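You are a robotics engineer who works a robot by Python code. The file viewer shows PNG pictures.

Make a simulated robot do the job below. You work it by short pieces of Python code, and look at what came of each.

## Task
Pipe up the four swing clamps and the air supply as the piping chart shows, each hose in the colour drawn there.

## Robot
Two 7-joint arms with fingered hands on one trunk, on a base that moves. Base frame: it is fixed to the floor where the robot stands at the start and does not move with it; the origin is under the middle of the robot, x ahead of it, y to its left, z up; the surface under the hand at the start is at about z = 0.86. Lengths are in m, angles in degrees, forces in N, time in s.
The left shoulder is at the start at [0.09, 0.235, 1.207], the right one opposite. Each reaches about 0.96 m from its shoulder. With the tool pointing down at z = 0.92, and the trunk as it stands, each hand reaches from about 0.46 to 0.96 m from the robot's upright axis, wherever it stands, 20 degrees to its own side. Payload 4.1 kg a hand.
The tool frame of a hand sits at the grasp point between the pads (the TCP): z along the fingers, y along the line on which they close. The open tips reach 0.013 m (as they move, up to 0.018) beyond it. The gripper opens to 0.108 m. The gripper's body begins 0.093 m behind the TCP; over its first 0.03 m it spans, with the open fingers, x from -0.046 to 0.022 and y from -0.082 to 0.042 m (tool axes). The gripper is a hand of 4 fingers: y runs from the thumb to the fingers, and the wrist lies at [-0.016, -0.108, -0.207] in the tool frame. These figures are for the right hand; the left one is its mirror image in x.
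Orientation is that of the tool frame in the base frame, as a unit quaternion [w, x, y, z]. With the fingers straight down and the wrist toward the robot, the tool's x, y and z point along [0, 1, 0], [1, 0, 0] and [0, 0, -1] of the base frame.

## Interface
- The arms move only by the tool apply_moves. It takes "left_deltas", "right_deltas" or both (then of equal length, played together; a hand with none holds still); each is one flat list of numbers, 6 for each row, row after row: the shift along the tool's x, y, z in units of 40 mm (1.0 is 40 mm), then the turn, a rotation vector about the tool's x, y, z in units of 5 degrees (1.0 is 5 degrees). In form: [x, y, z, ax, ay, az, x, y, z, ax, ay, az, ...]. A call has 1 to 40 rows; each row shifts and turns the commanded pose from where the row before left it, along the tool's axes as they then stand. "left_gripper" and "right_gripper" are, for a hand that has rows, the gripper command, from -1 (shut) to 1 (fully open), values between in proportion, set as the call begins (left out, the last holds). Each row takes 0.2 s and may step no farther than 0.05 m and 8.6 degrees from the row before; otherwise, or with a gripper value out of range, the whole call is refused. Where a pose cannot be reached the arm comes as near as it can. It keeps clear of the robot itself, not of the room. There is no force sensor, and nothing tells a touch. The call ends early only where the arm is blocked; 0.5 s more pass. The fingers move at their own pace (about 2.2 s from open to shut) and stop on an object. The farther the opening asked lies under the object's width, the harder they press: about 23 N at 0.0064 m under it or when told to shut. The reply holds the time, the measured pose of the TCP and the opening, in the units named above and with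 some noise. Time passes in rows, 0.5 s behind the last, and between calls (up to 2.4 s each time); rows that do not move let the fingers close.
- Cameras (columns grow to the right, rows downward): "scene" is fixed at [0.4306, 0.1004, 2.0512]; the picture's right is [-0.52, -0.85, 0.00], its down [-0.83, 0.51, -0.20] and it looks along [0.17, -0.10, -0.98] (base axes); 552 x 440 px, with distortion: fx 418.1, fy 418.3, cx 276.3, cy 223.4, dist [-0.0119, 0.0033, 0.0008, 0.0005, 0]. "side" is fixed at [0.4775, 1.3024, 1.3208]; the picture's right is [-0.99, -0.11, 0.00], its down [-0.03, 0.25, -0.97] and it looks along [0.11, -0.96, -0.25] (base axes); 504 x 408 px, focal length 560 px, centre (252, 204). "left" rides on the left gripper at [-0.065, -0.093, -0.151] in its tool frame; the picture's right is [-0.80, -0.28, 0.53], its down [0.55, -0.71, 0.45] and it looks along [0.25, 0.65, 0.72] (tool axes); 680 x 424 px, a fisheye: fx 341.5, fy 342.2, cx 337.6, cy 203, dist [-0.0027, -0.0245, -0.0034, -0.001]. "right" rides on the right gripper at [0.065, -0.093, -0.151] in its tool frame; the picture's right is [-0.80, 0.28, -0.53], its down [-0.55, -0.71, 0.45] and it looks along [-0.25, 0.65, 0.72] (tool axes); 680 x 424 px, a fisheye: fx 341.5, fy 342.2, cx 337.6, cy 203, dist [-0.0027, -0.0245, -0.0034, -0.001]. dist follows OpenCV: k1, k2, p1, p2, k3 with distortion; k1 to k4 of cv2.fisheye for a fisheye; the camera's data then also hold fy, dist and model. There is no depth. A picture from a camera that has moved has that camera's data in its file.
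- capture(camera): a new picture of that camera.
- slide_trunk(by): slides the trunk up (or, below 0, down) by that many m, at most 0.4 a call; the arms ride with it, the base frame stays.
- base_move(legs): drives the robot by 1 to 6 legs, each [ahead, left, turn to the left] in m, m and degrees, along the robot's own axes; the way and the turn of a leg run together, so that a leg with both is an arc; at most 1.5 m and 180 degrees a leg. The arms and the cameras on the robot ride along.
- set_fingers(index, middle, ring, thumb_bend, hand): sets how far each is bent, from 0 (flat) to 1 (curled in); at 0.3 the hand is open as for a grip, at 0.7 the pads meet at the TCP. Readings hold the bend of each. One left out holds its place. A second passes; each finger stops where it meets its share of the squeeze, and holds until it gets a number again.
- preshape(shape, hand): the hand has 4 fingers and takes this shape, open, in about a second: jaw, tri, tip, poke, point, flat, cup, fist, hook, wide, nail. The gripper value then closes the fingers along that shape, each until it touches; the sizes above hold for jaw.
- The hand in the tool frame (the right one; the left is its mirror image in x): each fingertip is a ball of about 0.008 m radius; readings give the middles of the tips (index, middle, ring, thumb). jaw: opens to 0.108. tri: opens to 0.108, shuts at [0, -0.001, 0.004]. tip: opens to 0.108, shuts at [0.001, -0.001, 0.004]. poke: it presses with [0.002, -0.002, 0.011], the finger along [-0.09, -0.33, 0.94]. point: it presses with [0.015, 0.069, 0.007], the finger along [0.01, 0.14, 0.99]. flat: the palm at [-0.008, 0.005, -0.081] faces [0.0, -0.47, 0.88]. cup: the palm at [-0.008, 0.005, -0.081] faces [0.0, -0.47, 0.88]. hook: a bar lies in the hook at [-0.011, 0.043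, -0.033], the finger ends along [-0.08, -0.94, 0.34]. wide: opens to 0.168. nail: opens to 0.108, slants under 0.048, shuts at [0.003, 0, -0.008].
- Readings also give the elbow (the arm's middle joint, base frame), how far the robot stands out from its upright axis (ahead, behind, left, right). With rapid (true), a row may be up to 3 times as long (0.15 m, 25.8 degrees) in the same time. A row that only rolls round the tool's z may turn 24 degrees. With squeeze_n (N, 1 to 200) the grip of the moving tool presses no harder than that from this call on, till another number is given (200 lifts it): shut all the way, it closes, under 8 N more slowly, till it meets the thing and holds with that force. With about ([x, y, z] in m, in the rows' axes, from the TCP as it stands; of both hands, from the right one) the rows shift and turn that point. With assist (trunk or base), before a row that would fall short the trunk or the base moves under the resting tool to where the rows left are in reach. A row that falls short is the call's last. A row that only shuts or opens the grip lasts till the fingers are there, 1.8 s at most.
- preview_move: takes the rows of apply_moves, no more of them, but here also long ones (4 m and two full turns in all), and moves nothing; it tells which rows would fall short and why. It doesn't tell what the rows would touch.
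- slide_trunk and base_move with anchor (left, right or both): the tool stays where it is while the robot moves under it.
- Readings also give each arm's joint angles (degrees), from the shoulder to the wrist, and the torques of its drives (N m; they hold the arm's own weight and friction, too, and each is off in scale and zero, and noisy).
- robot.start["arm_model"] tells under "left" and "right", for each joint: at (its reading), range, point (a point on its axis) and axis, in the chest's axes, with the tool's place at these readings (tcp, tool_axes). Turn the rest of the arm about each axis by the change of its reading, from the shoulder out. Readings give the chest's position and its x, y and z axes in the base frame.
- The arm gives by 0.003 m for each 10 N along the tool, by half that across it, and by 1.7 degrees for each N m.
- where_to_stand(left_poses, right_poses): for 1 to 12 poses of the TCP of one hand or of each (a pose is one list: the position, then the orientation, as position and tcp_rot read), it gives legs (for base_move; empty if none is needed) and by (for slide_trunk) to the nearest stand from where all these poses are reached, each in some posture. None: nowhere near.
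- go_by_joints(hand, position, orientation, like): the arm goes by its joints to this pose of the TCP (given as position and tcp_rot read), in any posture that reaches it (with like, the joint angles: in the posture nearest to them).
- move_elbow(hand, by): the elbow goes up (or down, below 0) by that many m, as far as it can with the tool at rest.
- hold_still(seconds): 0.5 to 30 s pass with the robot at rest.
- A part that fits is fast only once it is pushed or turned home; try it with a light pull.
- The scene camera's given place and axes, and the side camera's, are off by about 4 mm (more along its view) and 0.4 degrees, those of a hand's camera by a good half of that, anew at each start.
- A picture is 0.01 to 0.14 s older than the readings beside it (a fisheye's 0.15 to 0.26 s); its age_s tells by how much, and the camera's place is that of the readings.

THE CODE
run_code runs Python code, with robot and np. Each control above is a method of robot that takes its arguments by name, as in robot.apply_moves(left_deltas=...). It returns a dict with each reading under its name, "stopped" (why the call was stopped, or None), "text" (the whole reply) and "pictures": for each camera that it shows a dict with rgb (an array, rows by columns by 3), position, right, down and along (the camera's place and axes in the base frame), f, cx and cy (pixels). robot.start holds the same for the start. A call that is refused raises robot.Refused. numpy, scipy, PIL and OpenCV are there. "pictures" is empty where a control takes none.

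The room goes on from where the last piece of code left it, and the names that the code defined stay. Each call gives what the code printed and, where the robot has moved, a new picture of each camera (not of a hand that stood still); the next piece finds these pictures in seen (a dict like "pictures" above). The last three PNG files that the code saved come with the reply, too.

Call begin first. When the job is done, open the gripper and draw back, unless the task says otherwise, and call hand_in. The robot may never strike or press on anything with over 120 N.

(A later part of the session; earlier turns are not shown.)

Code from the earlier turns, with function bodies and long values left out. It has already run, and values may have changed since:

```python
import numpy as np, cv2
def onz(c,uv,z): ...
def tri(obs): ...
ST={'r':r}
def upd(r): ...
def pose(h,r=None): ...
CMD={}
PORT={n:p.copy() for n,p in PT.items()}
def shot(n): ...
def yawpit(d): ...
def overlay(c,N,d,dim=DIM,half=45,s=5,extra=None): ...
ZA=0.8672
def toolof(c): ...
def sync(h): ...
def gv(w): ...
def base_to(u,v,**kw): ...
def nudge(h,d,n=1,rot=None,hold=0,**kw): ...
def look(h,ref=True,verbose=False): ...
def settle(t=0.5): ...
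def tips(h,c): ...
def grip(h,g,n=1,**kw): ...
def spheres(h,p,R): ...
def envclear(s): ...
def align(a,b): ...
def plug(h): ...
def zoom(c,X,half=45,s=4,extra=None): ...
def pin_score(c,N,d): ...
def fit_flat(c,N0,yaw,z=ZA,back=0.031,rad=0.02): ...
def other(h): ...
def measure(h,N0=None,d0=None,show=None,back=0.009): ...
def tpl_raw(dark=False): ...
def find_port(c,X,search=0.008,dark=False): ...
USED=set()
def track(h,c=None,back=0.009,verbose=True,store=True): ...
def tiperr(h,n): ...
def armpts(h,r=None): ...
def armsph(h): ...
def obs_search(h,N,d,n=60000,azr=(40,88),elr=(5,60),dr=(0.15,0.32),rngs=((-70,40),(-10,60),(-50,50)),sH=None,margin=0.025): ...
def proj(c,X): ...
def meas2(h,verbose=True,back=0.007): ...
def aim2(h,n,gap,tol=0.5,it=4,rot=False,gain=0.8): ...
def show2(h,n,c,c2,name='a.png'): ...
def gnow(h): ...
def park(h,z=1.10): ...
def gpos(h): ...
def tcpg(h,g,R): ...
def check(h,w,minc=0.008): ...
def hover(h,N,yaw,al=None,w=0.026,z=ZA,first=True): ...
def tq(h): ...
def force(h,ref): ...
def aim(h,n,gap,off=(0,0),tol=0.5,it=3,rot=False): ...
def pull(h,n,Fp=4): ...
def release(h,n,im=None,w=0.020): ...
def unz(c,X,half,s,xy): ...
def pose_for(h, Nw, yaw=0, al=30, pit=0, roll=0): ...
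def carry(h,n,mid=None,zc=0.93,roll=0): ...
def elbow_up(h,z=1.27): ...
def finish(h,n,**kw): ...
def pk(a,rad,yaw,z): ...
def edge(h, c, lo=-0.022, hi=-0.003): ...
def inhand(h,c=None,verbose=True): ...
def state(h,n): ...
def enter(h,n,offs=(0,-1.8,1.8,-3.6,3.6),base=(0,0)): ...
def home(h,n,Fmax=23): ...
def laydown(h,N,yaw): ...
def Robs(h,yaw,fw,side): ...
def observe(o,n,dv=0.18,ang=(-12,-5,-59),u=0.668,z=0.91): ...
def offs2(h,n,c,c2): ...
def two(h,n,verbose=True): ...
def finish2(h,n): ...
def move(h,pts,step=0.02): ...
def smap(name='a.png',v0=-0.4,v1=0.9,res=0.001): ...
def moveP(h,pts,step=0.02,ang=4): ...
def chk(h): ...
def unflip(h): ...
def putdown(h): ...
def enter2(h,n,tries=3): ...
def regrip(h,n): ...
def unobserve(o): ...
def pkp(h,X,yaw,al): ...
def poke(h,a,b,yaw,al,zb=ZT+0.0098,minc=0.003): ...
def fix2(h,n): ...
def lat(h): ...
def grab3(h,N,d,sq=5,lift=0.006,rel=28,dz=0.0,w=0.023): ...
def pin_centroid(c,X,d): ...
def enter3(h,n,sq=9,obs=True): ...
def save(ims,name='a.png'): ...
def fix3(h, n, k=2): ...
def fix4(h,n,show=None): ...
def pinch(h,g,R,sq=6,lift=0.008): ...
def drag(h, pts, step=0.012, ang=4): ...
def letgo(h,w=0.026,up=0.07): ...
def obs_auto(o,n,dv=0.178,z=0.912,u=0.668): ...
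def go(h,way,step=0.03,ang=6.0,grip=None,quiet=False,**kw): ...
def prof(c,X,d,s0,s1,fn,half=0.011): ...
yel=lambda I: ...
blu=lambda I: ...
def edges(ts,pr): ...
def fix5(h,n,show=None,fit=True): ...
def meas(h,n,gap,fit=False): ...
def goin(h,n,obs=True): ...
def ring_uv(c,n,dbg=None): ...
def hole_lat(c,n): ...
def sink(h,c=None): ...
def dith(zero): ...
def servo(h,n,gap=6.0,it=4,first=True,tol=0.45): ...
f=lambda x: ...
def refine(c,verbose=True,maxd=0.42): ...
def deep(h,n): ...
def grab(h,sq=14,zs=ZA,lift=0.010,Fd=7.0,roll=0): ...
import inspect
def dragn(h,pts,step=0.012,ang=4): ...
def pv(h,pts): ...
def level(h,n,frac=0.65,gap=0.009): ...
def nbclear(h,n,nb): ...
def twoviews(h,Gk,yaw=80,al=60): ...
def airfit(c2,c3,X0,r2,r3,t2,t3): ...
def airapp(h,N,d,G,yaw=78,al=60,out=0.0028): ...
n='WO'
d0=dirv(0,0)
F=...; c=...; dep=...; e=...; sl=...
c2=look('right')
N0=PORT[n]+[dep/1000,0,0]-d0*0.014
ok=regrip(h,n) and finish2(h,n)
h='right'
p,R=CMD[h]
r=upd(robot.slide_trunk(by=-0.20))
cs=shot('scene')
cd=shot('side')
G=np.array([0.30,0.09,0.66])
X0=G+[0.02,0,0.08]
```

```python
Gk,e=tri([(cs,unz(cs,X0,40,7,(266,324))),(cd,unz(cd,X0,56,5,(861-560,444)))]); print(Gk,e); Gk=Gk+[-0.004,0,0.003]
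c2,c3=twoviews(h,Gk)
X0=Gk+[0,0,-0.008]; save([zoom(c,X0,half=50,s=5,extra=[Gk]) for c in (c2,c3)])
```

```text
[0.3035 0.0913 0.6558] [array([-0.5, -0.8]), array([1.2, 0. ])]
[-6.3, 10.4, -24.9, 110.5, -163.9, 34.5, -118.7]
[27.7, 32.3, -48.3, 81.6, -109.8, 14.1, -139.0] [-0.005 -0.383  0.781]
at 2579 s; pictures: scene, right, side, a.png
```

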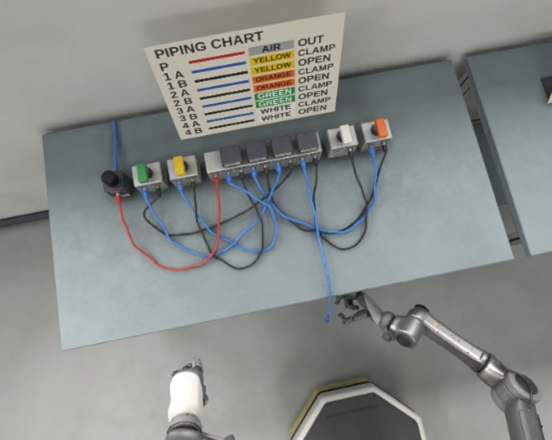

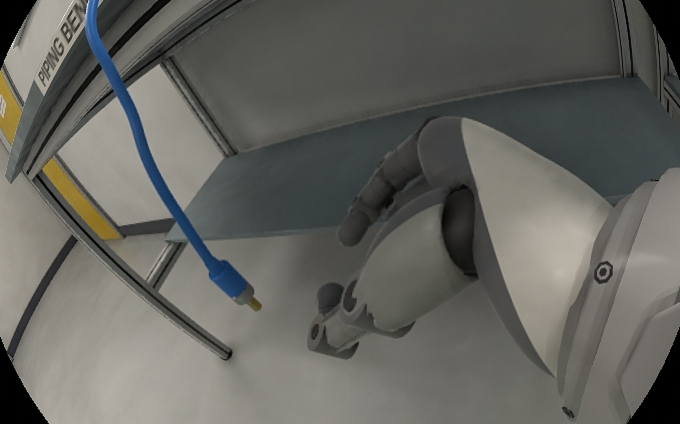

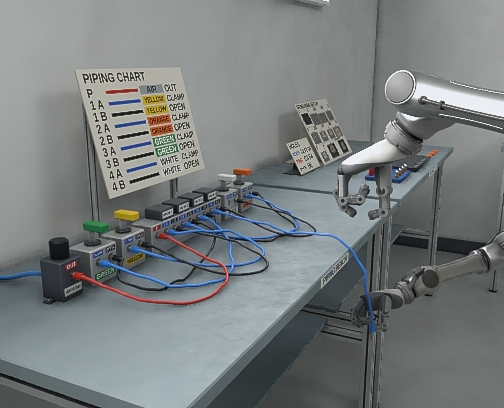

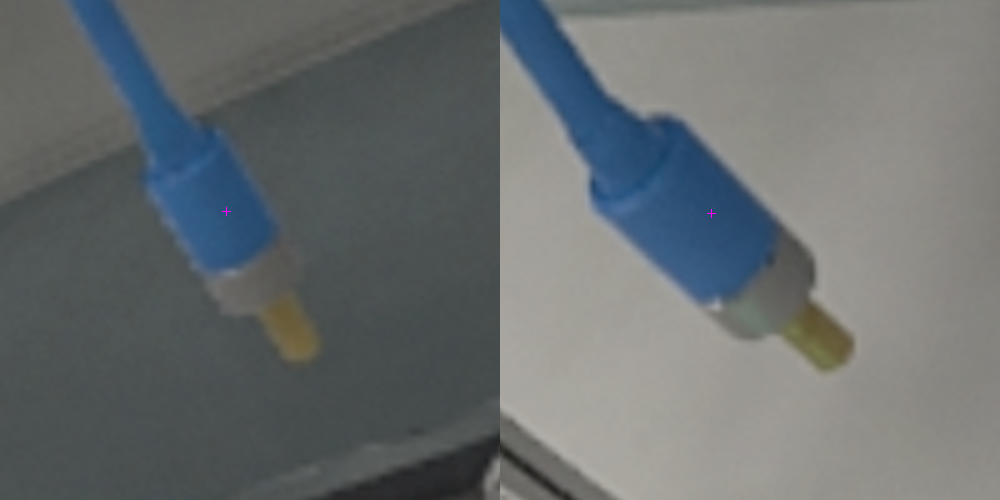

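```python
N,d,G=airfit(c2,c3,X0,(181,155),(134,162),(302,351),(335,355)); print(G,d)
airapp(h,N,d,G)
r=grip(h,-1,3,squeeze_n=7); settle(); c6=look(h,False); print(ST['r'][h+'_grip_width'],ST['r'][h+'_fingertips'])
p,R=CMD[h]; go(h,[(p+[-0.015,-0.03,0.02],R)],step=0.01,quiet=True); settle(); c7=look(h,False); print(ST['r'][h+'_grip_width'])
save([zoom(c,toolof(c)[0],half=60,s=4,extra=tips(h,c)) for c in (c6,c7)],'b.png')
```

```text
[0.2975 0.0917 0.6709] [array([0.1, 0. ]), array([-0.1, -0. ])]
[0.2973 0.0921 0.6323] [array([0.3, 0.1]), array([-0.3, -0.2])] 0.03863412430859169
[0.2974 0.0918 0.6619] [-0.0041  0.0104 -0.9999]
[-1.9 -0.9  1.7]
[-1.1 -0.9  0.3]
[0.296  0.0893 0.6622] [12.3, 13.5, -26.9, 97.8, -154.9, 35.5, -116.8]
0.0092 [[0.0032, 0.0131, -0.0072], [-0.0095, -0.0033, -0.0628], [-0.0267, -0.0054, -0.0711], [0.0022, -0.0122, -0.0097]]
0.0092
at 2589 s; pictures: scene, right, side, a.png, b.png
```

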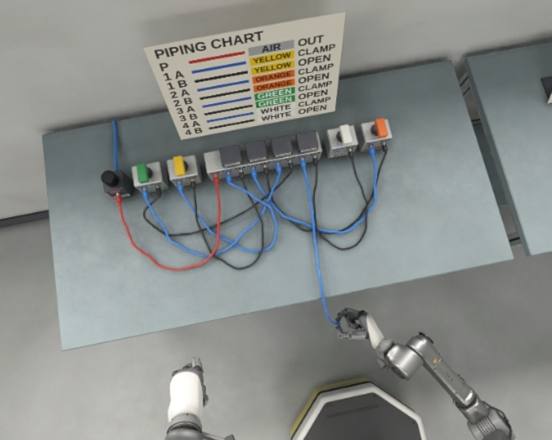

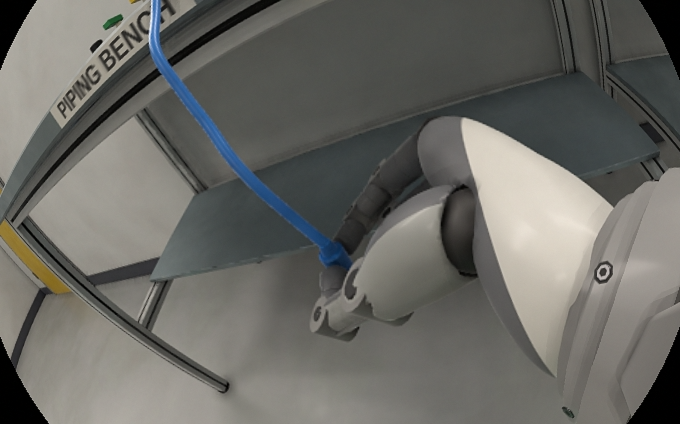

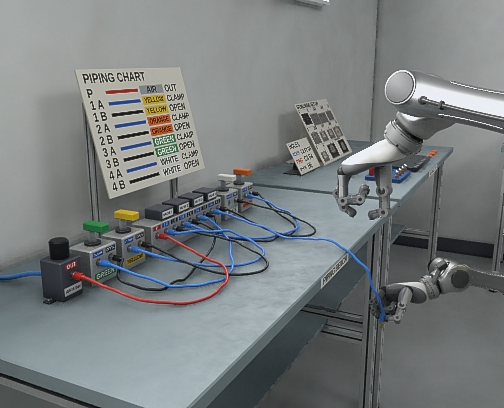

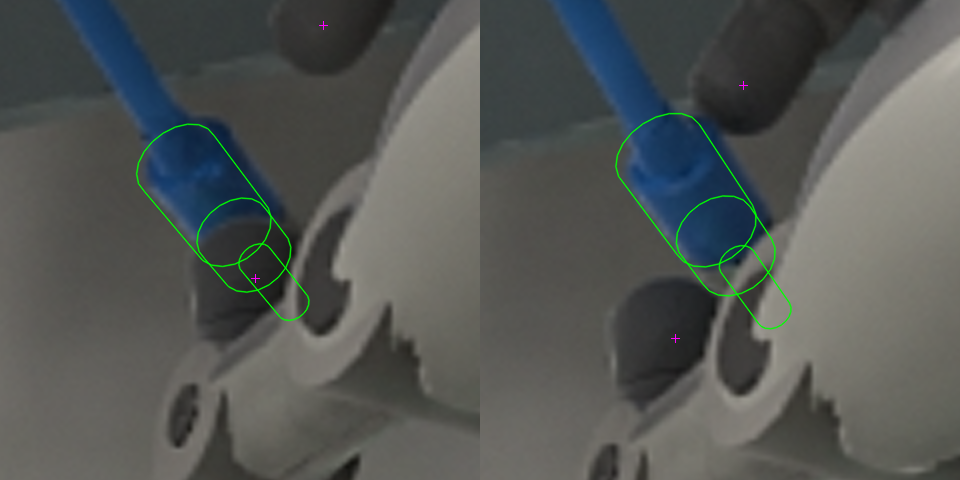

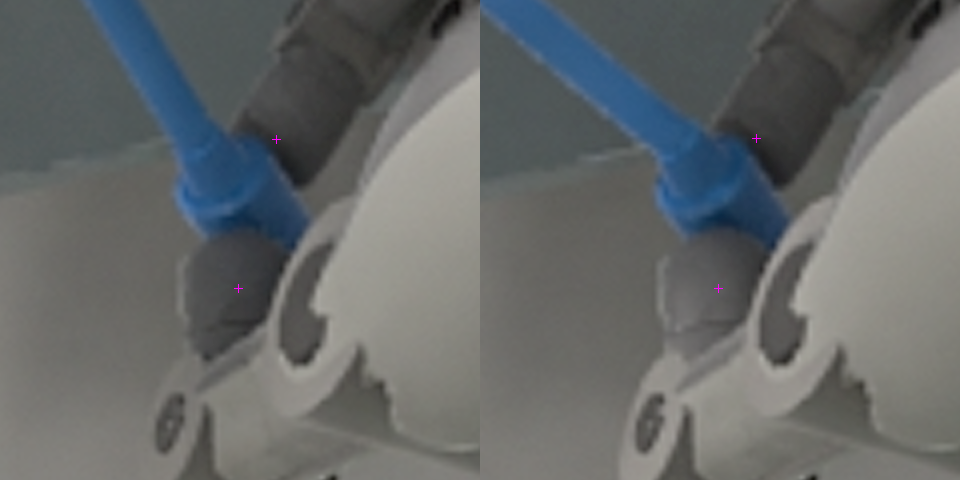

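```python
c=dragn(h,[[0.25,0.02,0.72,75,42],[0.235,-0.02,0.77,70,25]])
r=upd(robot.slide_trunk(by=0.20)); settle(); sync('left'); sync('right'); print(r['stopped'],r['chest position'])
elbow_up(h,1.15)
c=dragn(h,[[0.26,-0.11,1.03,72,14]])
look('left',False); p,R=CMD['left']; go('left',[(p+[0.03,-0.06,-0.13],R)],step=0.04,quiet=True)
base_to(-0.11,-0.16); c=look(h); print(gpos(h),ST['r'][h+'_grip_width'])
save([zoom(c,toolof(c)[0],half=60,s=4,extra=tips(h,c))])
```

```text
at [ 0.237 -0.02   0.771] w 0.0091 None [ 0.028 -0.376  0.798] [32.8, 30.8, -34.1, 130.0, -161.4, 99.2, -94.9]
None [-0.2516, 0.118, 1.2615]
elbow [ 0.109 -0.412  1.146] [56.9, 44.9, -61.0, 128.8, -150.1, 90.0, -65.5]
at [ 0.262 -0.11   1.03 ] w 0.0091 None [ 0.09  -0.471  1.23 ] [63.9, 58.6, -57.4, 126.8, -132.9, 88.3, -79.5]
base [-0.106 -0.165  0.1  ]
[ 0.4371 -0.2944  1.0304] 0.0091
at 2605 s; pictures: scene, right, left, side, a.png
```

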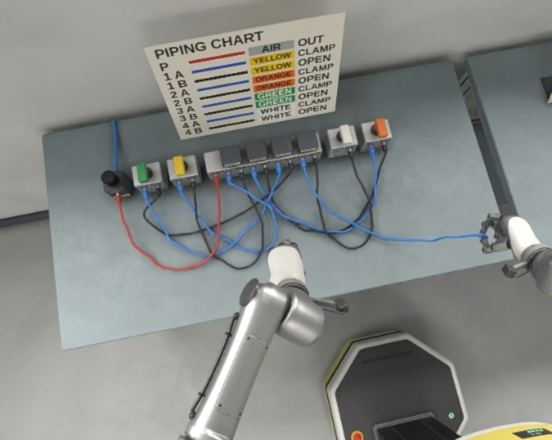

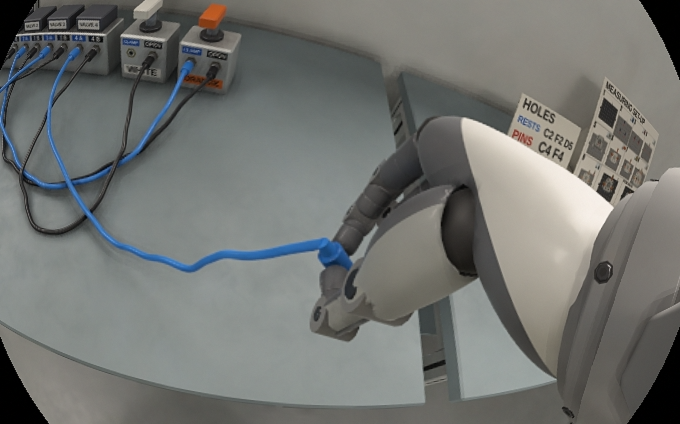

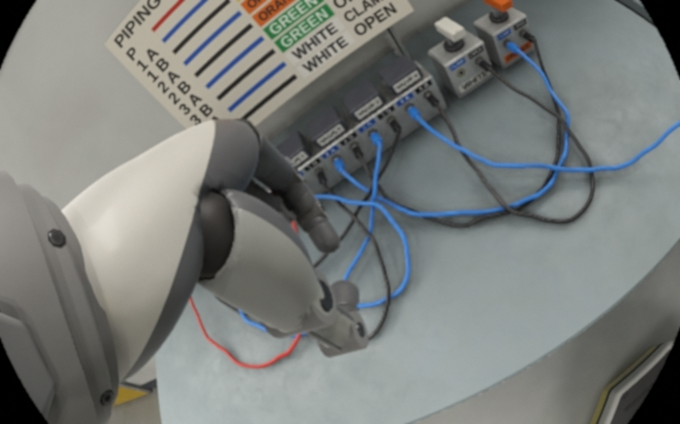

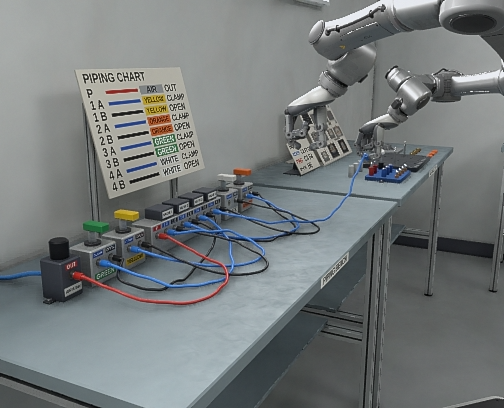

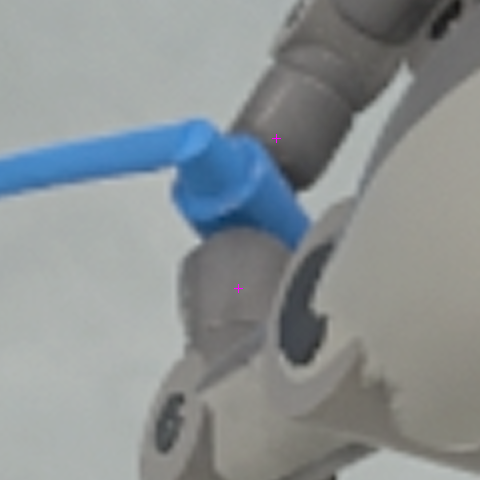

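```python
c=dragn(h,[[0.49,-0.34,0.96,85,5],[0.55,-0.34,0.895,100,0]]); c=look(h); p,R=CMD[h]; ref=tq(h)
im=[zoom(c,toolof(c)[0],half=80,s=3)]
go(h,[(p+[0,0,0.874-gpos(h)[2]],R)],step=0.004,quiet=True); settle(); c=look(h); print(gpos(h),force(h,ref).round(1),ST['r'][h+'_grip_width'])
im+=[zoom(c,toolof(c)[0],half=80,s=3)]
grip(h,gv(0.028),2); settle(); look(h); p,R=CMD[h]
go(h,[(p+[0,0,0.02],R),(p+[0,-0.0,0.10],R)],step=0.012,quiet=True); settle(); c=look(h)
save(im+[zoom(c,[0.55,-0.35,ZA],half=80,s=3)])
```

```text
at [ 0.55  -0.34   0.897] w 0.0091 None [ 0.27  -0.645  1.193] [60.6, 55.4, -69.8, 96.0, -132.5, 54.5, -124.5]
[ 0.5478 -0.3409  0.874 ] [ 0.1  0.  -1.3] 0.0089
at 2617 s; pictures: scene, right, side, a.png
```

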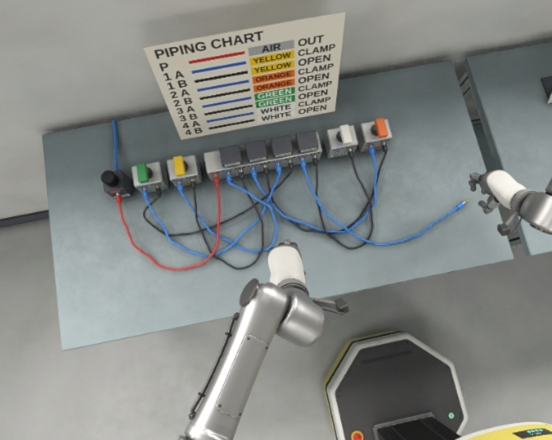

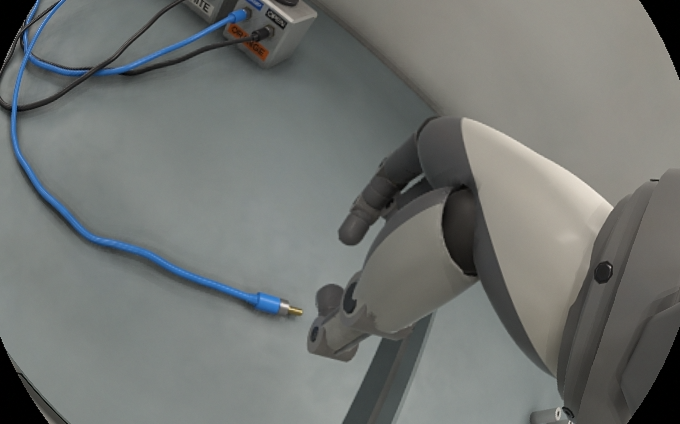

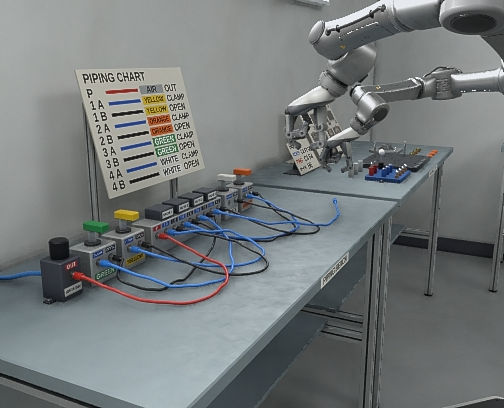

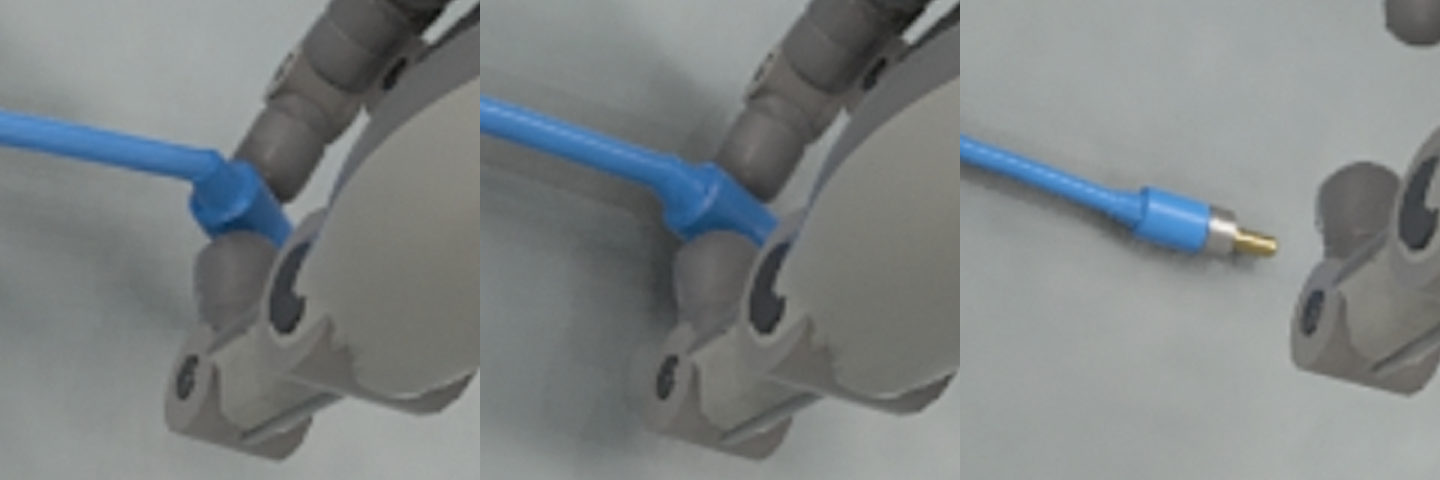

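```python
A_=onz(c,unz(c,[0.55,-0.35,ZA],80,3,(1234-960,237)),ZA)[0]; B_=onz(c,unz(c,[0.55,-0.35,ZA],80,3,(1141-960,212)),ZA)[0]; yw=yawpit((A_-B_)/np.linalg.norm(A_-B_))[0]; print(A_,yw)
park('right'); look('right',False); p,R=CMD['right']; go('right',[(p+[-0.05,-0.14,0.04],R)],step=0.04,quiet=True,grip=gv(0.022)); unflip('right'); elbow_up('right')
base_to(-0.04,-0.155)
h='left'; hover(h,A_[:2],yw,al=30,w=0.021)
```

```text
[ 0.5573 -0.357   0.8672] -65.27724868471975
parked right [ 0.451 -0.467  1.099] [ 0.138 -0.746  1.339] [68.4, 87.5, -60.2, 118.6, -109.2, 65.0, -125.7]
base [-0.038 -0.155  0.3  ]
far fit [ 0.5546 -0.3554  0.8672] -66.2 0.58
near fit [ 0.5554 -0.3569  0.8672] -67.4 0.64 elbow [0.421 0.019 1.207] [82.1, 9.4, -92.1, 84.2, -147.6, 71.5, -37.1]
at 2630 s; pictures: scene, right, left, side, a.png
```

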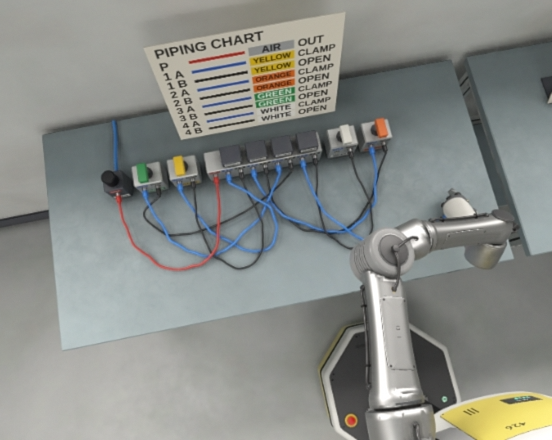

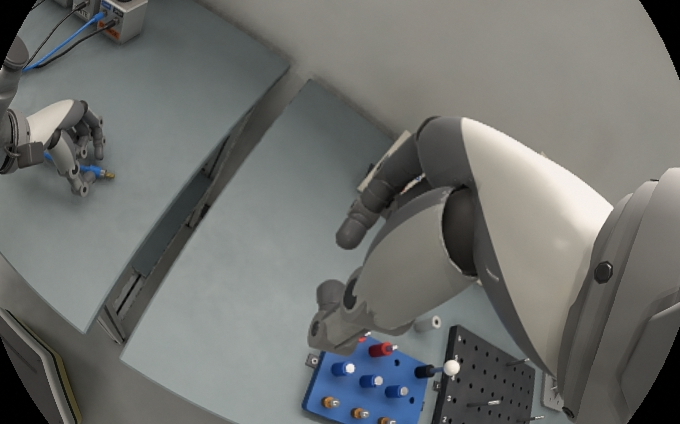

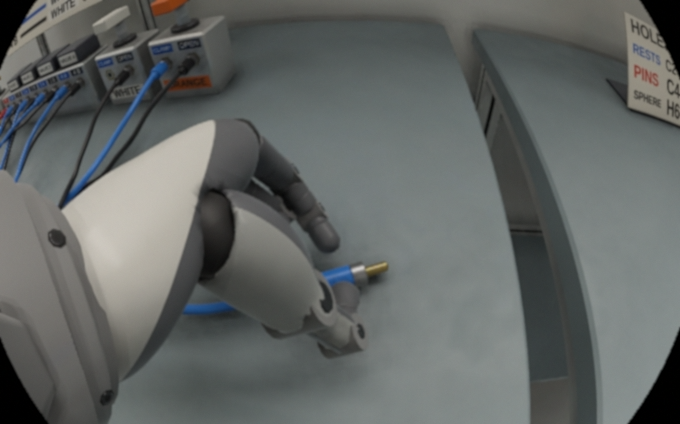

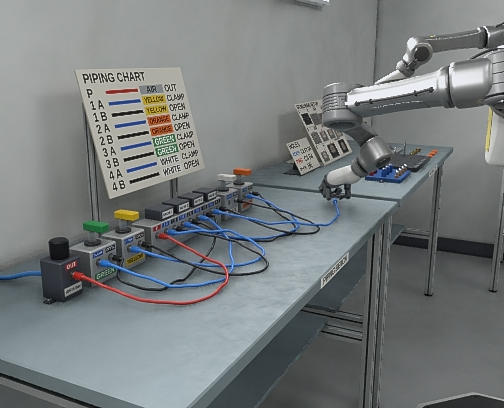

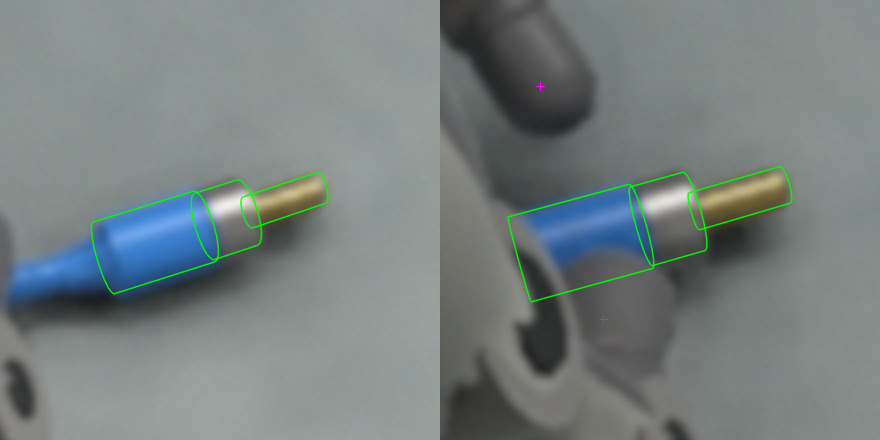

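```python
q=grab(h,sq=14); s,_=sink(h); n='WC'
if q>0.45 and s>-6:
    carry(h,n,mid=[[0.635,-0.31,0.925,-45],[0.68,-0.18,0.945,-25],[0.692,-0.06,0.948,-6]],zc=0.935,roll=25); sink(h); print(nbclear(h,n,'WO'),nbclear(h,n,'4B'))
```

```text
down [-0.9  0.9  3. ] F [-0.6  1.2 -9.2]
shut w 0.0133 [-2.6  1.   0.2]
inhand ahead,y,up mm [19.9 -0.7 -0.1] yaw,pit [-0.7 -0.1] iou 0.62 w 0.0112 edge [-7.8  1.1]
  sink -3.2 mm, w 0.0112, tips [[-2.7, 11.9, -8.3], [-0.4, -12.6, -10.6]] iou 0.62
  sink -3.6 mm, w 0.0112, tips [[-2.7, 11.9, -8.3], [-0.4, -12.6, -10.6]] iou 0.66
left ['WC'] shift mm [ 0.7 -1.   0.1] deg [-0.03  0.03  0.  ] res 0.02
inhand ahead,y,up mm [20.1 -1.2 -0.2] yaw,pit [3.1 0.2] iou 0.77 w 0.0095 edge [-8.4  1.2]
tip [-11.3   3.   -3.5] [0.402 0.204 1.201] [71.6, 35.6, -75.3, 68.1, -125.9, 75.0, -20.9]
  sink -2.4 mm, w 0.0095, tips [[-3.4, 11.3, -6.2], [-1.4, -12.5, -8.8]] iou 0.76
0.0036 0.0082
at 2645 s; pictures: scene, left, side, b.png, c.png
```

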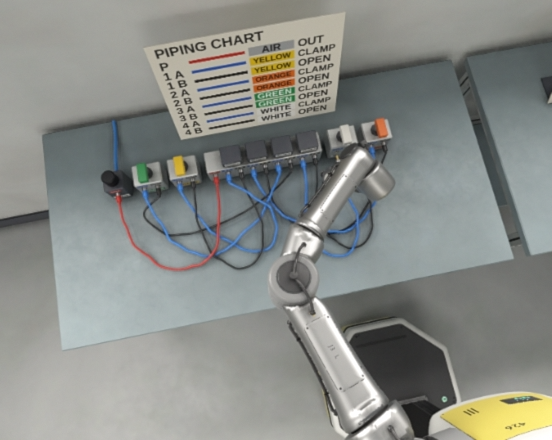

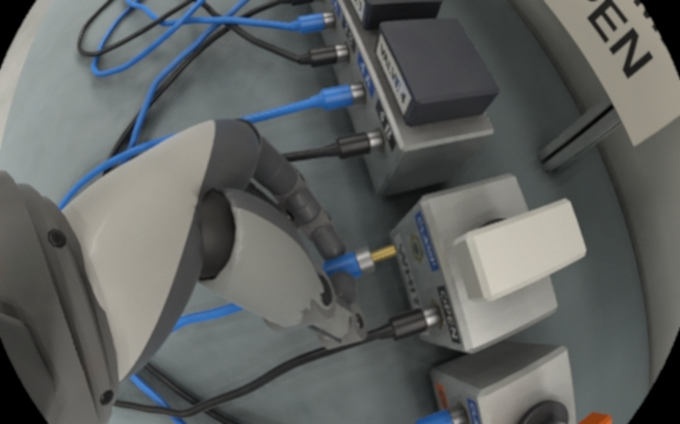

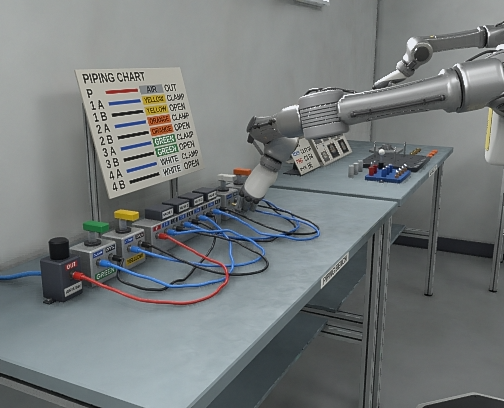

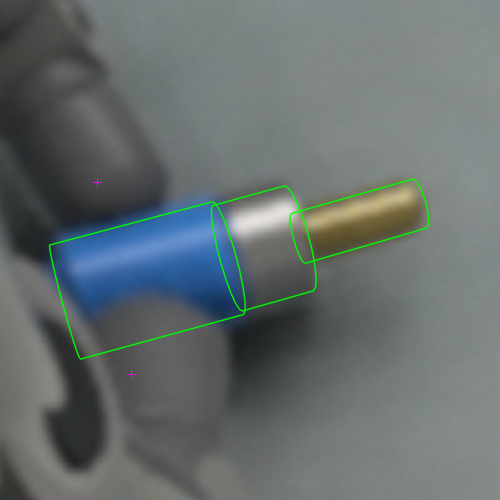

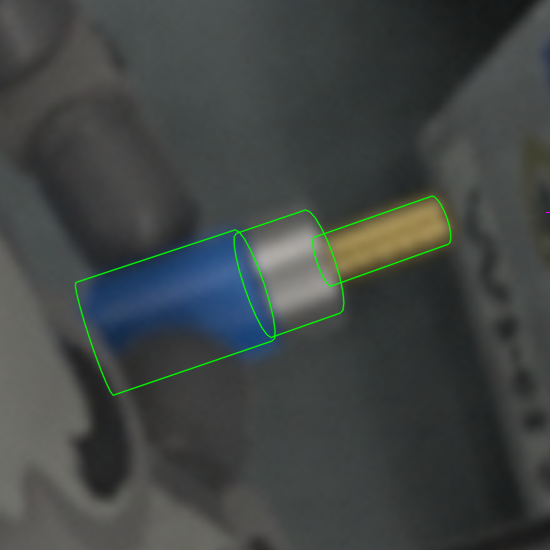

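```python
elbow_up(h,1.25)
aim(h,n,0.010,rot=True,it=1); obs_auto(other(h),n,z=0.925,u=0.66,dv=0.17); fix2(h,n); e=servo(h,n,gap=6.5,it=4); print(e,np.round(yawpit(plug(h)[1]),1))
```

```text
elbow [0.416 0.192 1.246] [80.2, 35.8, -91.5, 67.1, -114.9, 66.8, -16.2]
  aim 1 [-10.2  -1.1  -0.1] [-0.1 -0. ]
observer (-12, -5, -59) 0.128 [ 0.312 -0.553  1.04 ] [41.8, 33.7, -43.5, 65.0, -72.2, 38.1, -171.7]
inhand ahead,y,up mm [19.8 -1.3 -0.2] yaw,pit [3.9 0.3] iou 0.78 w 0.0098 edge [-8.4  1.2]
 fix2 along ray mm -1.6 two [-0.4  2. ] q 0.78 0.45
 fix2 along ray mm -0.1 two [-0.4  2. ] q 0.78 0.45
 fix5 tip [-10.8  -0.1   2.6] dir [1.2 5.5] prof [ 0.1 -0.7] 6.5/0.55 8.2/0.39 w 0.0098
   hole [(-0.14, 0.34), (-0.17, 0.67)] e [-4.3 -0.3  2.9] lat [0.04 2.41]
  sink -3.8 mm, w 0.0098, tips [[-2.8, 10.7, -8.0], [-1.4, -12.5, -8.8]] iou 0.76
 fix5 tip [-9.2 -1.   1.9] dir [1.1 5.5] prof [-0.4  3.5] 6.3/0.52 8.1/0.41 w 0.0098
   hole [(0.79, 0.09), (0.92, 0.7)] e [-2.7 -0.9  0.8] lat [0.78 0.25]
  sink -4.4 mm, w 0.0098, tips [[-2.8, 10.7, -8.0], [-1.4, -12.5, -8.8]] iou 0.74
 fix5 tip [-6.1 -0.3  2.4] dir [1.1 5.5] prof [ 0.1 -1.9] 6.3/0.51 7.9/0.40 w 0.0096
   hole [(-0.22, 0.4), (1.09, 0.66)] e [ 0.4 -0.4  1.2] lat [0.27 0.86]
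  sink -3.9 mm, w 0.0096, tips [[-2.8, 10.7, -8.0], [-1.4, -12.5, -8.8]] iou 0.76
 fix5 tip [-6.2  0.9  0.9] dir [1.1 5.6] prof [0.  0.3] 6.3/0.52 8.0/0.43 w 0.0096
   hole [(-0.15, 0.4), (0.96, 0.69)] e [ 0.3  0.8 -0.2] lat [-0.77  0.25]
  sink -3.9 mm, w 0.0096, tips [[-2.8, 10.7, -8.0], [-1.4, -12.5, -8.8]] iou 0.78
0.7849216879196256 [1.1 5.6]
at 2659 s; pictures: scene, right, left, side, e.png
```

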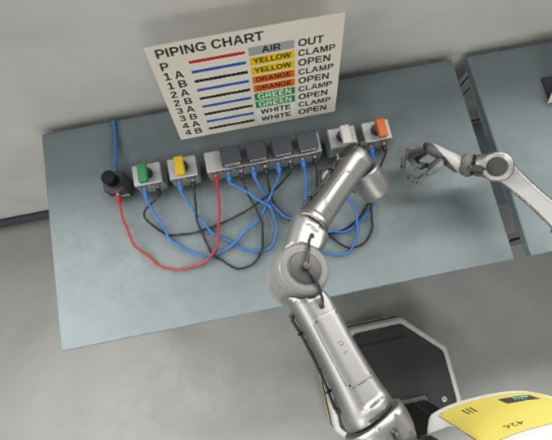

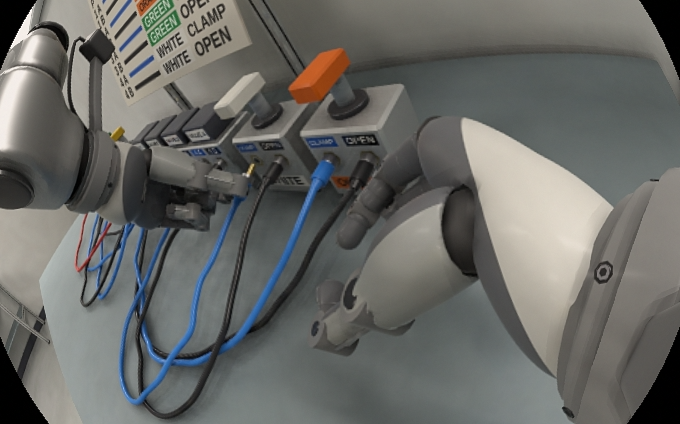

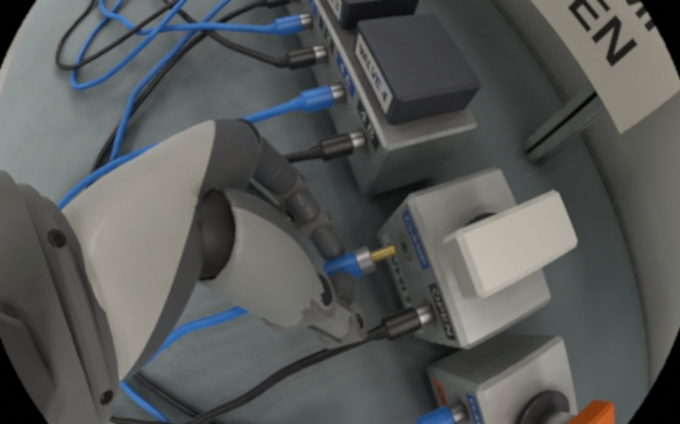

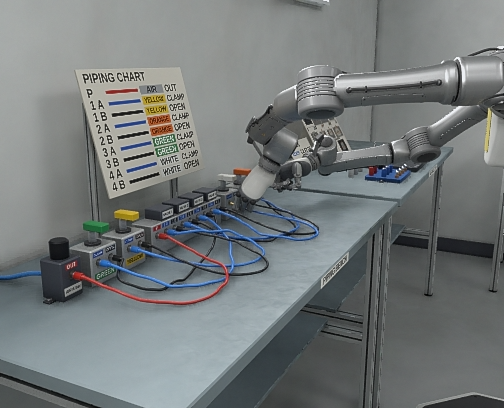

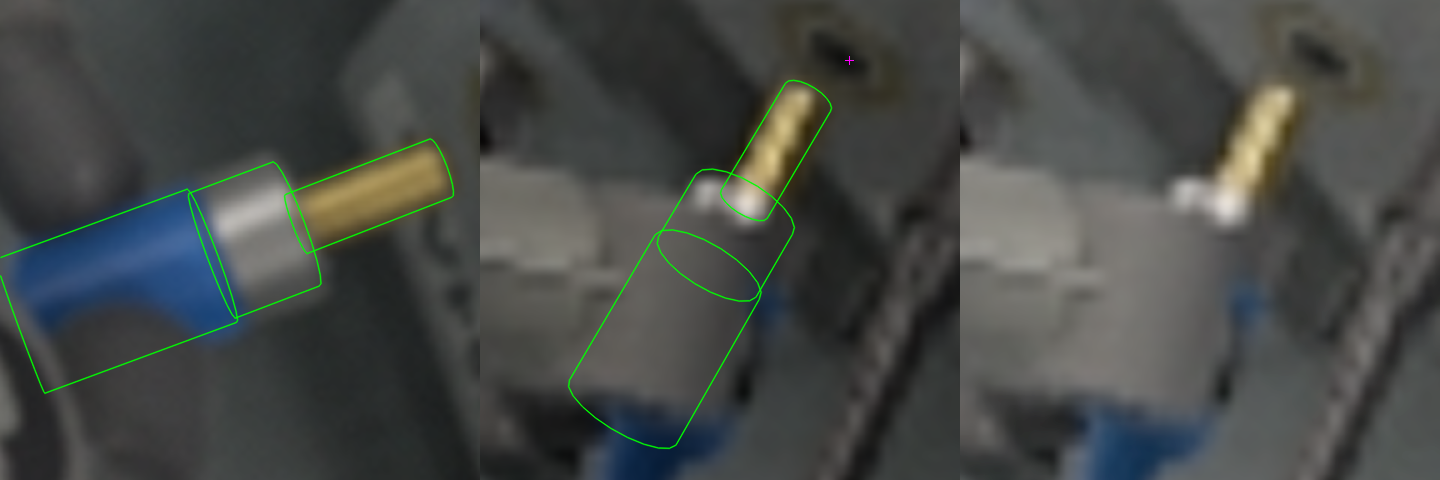

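```python
level(h,n,1.25); p,R=CMD[h]; cl_=envclear(spheres(h,p+[0.023,0,0],R))[2:].min(); print('room',cl_,nbclear(h,n,'WO'))
e=servo(h,n,gap=6.5,it=5); print(e,np.round(yawpit(plug(h)[1]),1))
if e<0.85 and cl_>0.002:
    ok=goin(h,n); print(ok)
```

```text
level [-8.7 -0.4  0.2] [-0.2 -1. ]
room 0.00958235174395036 0.0044
 fix5 tip [-8.6 -0.  -0.6] dir [ 0.4 -1.2] prof [ 0.1 -0.8] 6.5/0.55 7.6/0.42 w 0.0096
   hole [(-0.74, 0.18), (0.06, 0.64)] e [-2.1 -0.  -0.7] lat [ 0.09 -0.6 ]
  sink -4.1 mm, w 0.0096, tips [[-2.8, 10.7, -8.0], [-1.4, -12.5, -8.8]] iou 0.73
 fix5 tip [-9.3 -0.3  0.7] dir [ 0.5 -1.3] prof [-0.1  1.4] 6.5/0.54 7.6/0.43 w 0.0096
   hole [(-2.55, 0.06), (0.14, 0.71)] e [-2.8 -0.3  0.6] lat [0.28 0.32]
  sink -4.2 mm, w 0.0096, tips [[-2.8, 10.7, -8.0], [-1.4, -12.5, -8.8]] iou 0.71
 fix5 tip [-4.6  0.1  0.2] dir [ 0.4 -1.2] prof [-0.  -0.4] 6.5/0.54 7.2/0.42 w 0.0096
   hole [(-0.06, 0.23), (1.17, 0.72)] e [ 1.9  0.2 -1.2] lat [-0.07 -1.  ]
  sink -4.5 mm, w 0.0096, tips [[-2.8, 10.7, -8.0], [-1.4, -12.5, -8.8]] iou 0.75
 fix5 tip [-5.9 -0.8  1. ] dir [ 0.4 -1.3] prof [-0.1  1.3] 6.5/0.55 7.3/0.42 w 0.0096
   hole [(-0.95, 0.21), (1.18, 0.72)] e [ 0.6 -0.7 -0.4] lat [ 0.74 -0.67]
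  sink -4.4 mm, w 0.0096, tips [[-2.8, 10.7, -8.0], [-1.4, -12.5, -8.8]] iou 0.73
 fix5 tip [-5.8 -0.3  1.6] dir [ 0.5 -1.2] prof [ 0.1 -1.3] 6.6/0.55 7.3/0.44 w 0.0096
   hole [(-0.13, 0.16), (1.24, 0.66)] e [ 0.7 -0.2  0.1] lat [0.18 0.03]
  sink -4.4 mm, w 0.0096, tips [[-2.8, 10.7, -8.0], [-1.4, -12.5, -8.8]] iou 0.77
0.19673775120997686 [ 0.5 -1.2]
  in [0.8 0.4 0.6] F [0.2 0.  0.5] slip 0.0 depth 0.8 w 0.0096
  in [ 2.5 -0.2 -0. ] F [1.7 0.1 0.3] slip 0.2 depth 2.3 w 0.0096
  in [ 3.   0.8 -1.2] F [ 2.3 -0.   0.6] slip 0.2 depth 2.8 w 0.0098
True
at 2672 s; pictures: scene, left, side, e.png, c.png
```

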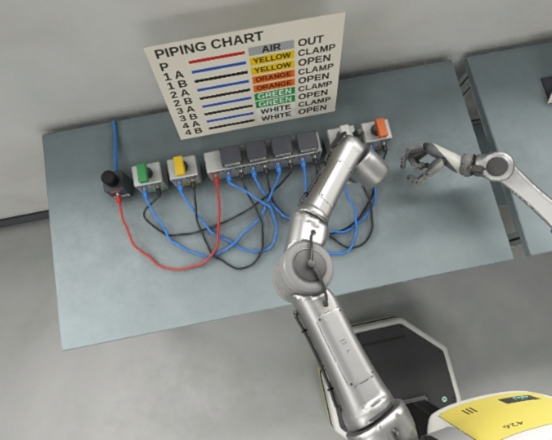

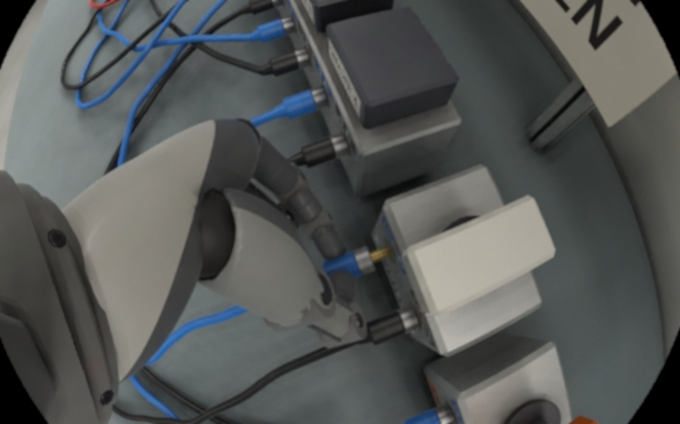

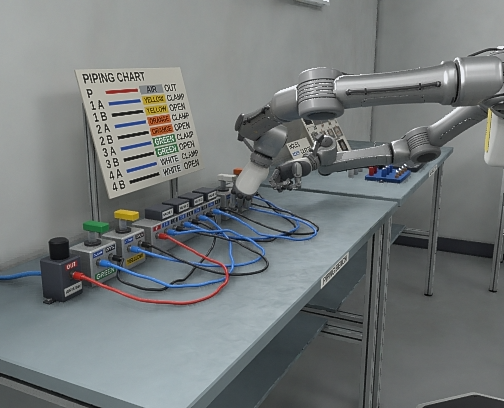

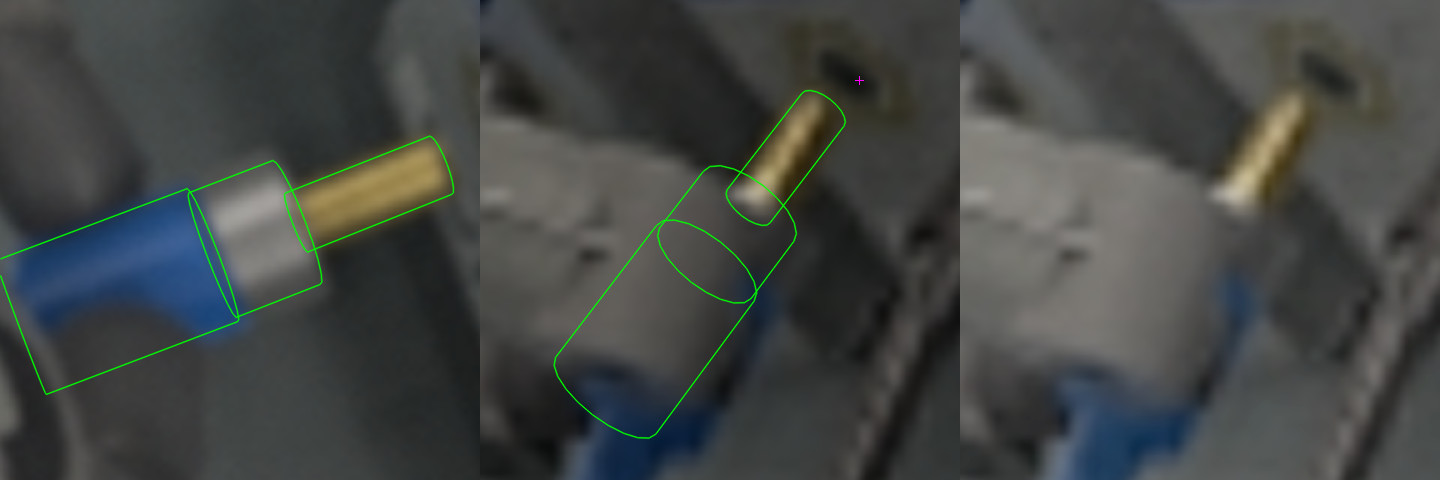

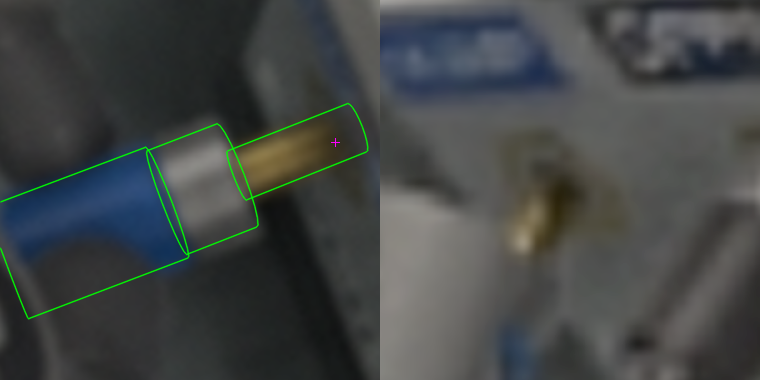

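```python
nudge(h,[0,0,0.0008]); settle()
for k in range(4):
    nudge(h,[0.0018,0,0],n=2,squeeze_n=14); settle(); c,F,e,sl,dep,g=state(h,n); print('  in',e.round(1),'F',F.round(1),'slip',round(sl,1),'depth',round(dep,1),'w',ST['r'][h+'_grip_width'])
    if F[0]>9 or sl>2.5 or dep>6.3: break
c2=look('right'); N0=PORT[n]+[dep/1000,0,0]-d0*0.014
save([overlay(c,N0,d0,half=50,s=5),overlay(c2,N0,d0,half=36,s=7)])
src=inspect.getsource(regrip).replace('def regrip(h,n):','def regrip_lean(h,n,lean=9):').replace("    N=t+[dep/1000","    p,R=CMD[h]; g_=gpos(h); R=Ry(-lean)@R; go(h,[(tcpg(h,g_,R),R)],step=0.003,ang=2.5,quiet=True); settle(); look(h)\n    N=t+[dep/1000",1)
exec(src)
```

```text
in [ 3.2 -1.1  3.6] F [ 3.2 -0.2  1.3] slip 0.8 depth 2.4 w 0.008
  in [4.6 0.1 2.1] F [ 5.4 -0.1  0.7] slip 1.2 depth 3.4 w 0.0085
  in [ 7.3 -0.1  2.9] F [ 5.1 -0.7  0.2] slip 1.2 depth 6.1 w 0.0082
  in [ 7.7 -0.1  2.6] F [ 7.9 -0.8 -1.9] slip 1.4 depth 6.3 w 0.0086
at 2679 s; pictures: scene, left, side, a.png
```

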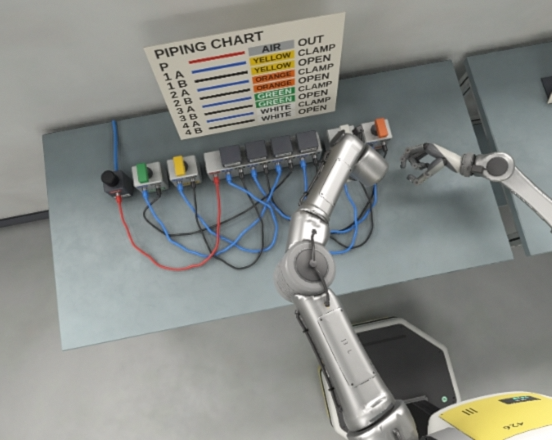

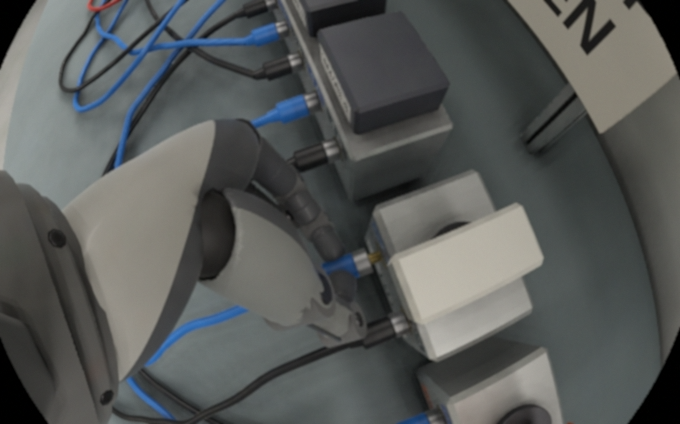

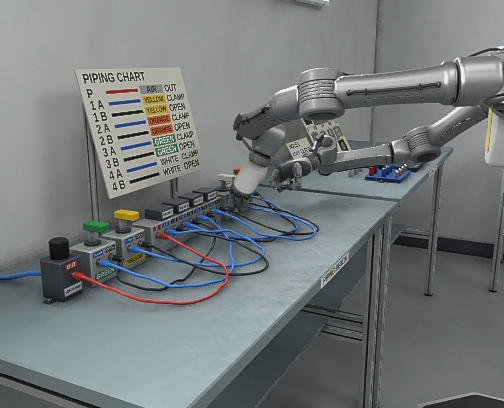

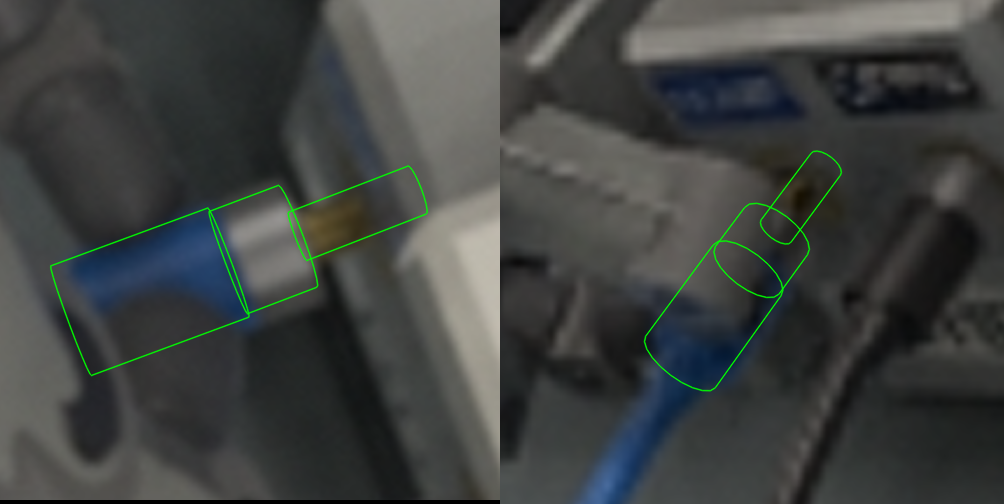

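```python
ok=regrip_lean(h,n) and finish2(h,n); print(ok,len(USED))
```

```text
half [ 7.7 -0.1  2.6] F [ 7.9 -0.8 -1.9] slip 1.4 depth 6.3 w 0.0086
  half [ 6.7 -1.   1.7] F [12.1 -1.3 -1.9] slip 2.2 depth 4.5 w 0.0088
regrip g [-20.9   0.9   0.3] depth 7.8 F [-0.9  0.1  1.3] w 0.0103
 push 0 [ 8.  -1.4 -0.2] F [3.2 0.2 0.7] slip 0.4 depth 7.6 1.05 w 0.0112
 push 1 [ 9.1 -2.1  0.3] F [8.3 0.1 1.1] slip 1.0 depth 8.1 1.07 w 0.0113
 push 2 [ 9.9 -1.2  0.1] F [11.9 -0.6 -0.3] slip 1.2 depth 8.7 1.08 w 0.0113
 push 3 [14.1 -1.1 -0.2] F [ 9.4 -0.2  1.6] slip 1.0 depth 13.1 1.0 w 0.0111
 push 4 [13.9 -1.2  0.3] F [11.4 -1.   0.4] slip 1.2 depth 12.7 1.0 w 0.0111
 push 5 [15.1 -1.3 -0.8] F [15.  -0.   0.1] slip 1.4 depth 13.7 0.98 w 0.0111
 push 6 [15.1 -1.  -1.2] F [21.  -1.5 -0.9] slip 2.2 depth 12.9 0.99 w 0.0117
 pull [12.8 -1.1  0.1] F [-7.8 -0.6 -0.4]
DONE WC
True 18
at 2711 s; pictures: scene, left, side, c.png, a.png, b.png
```

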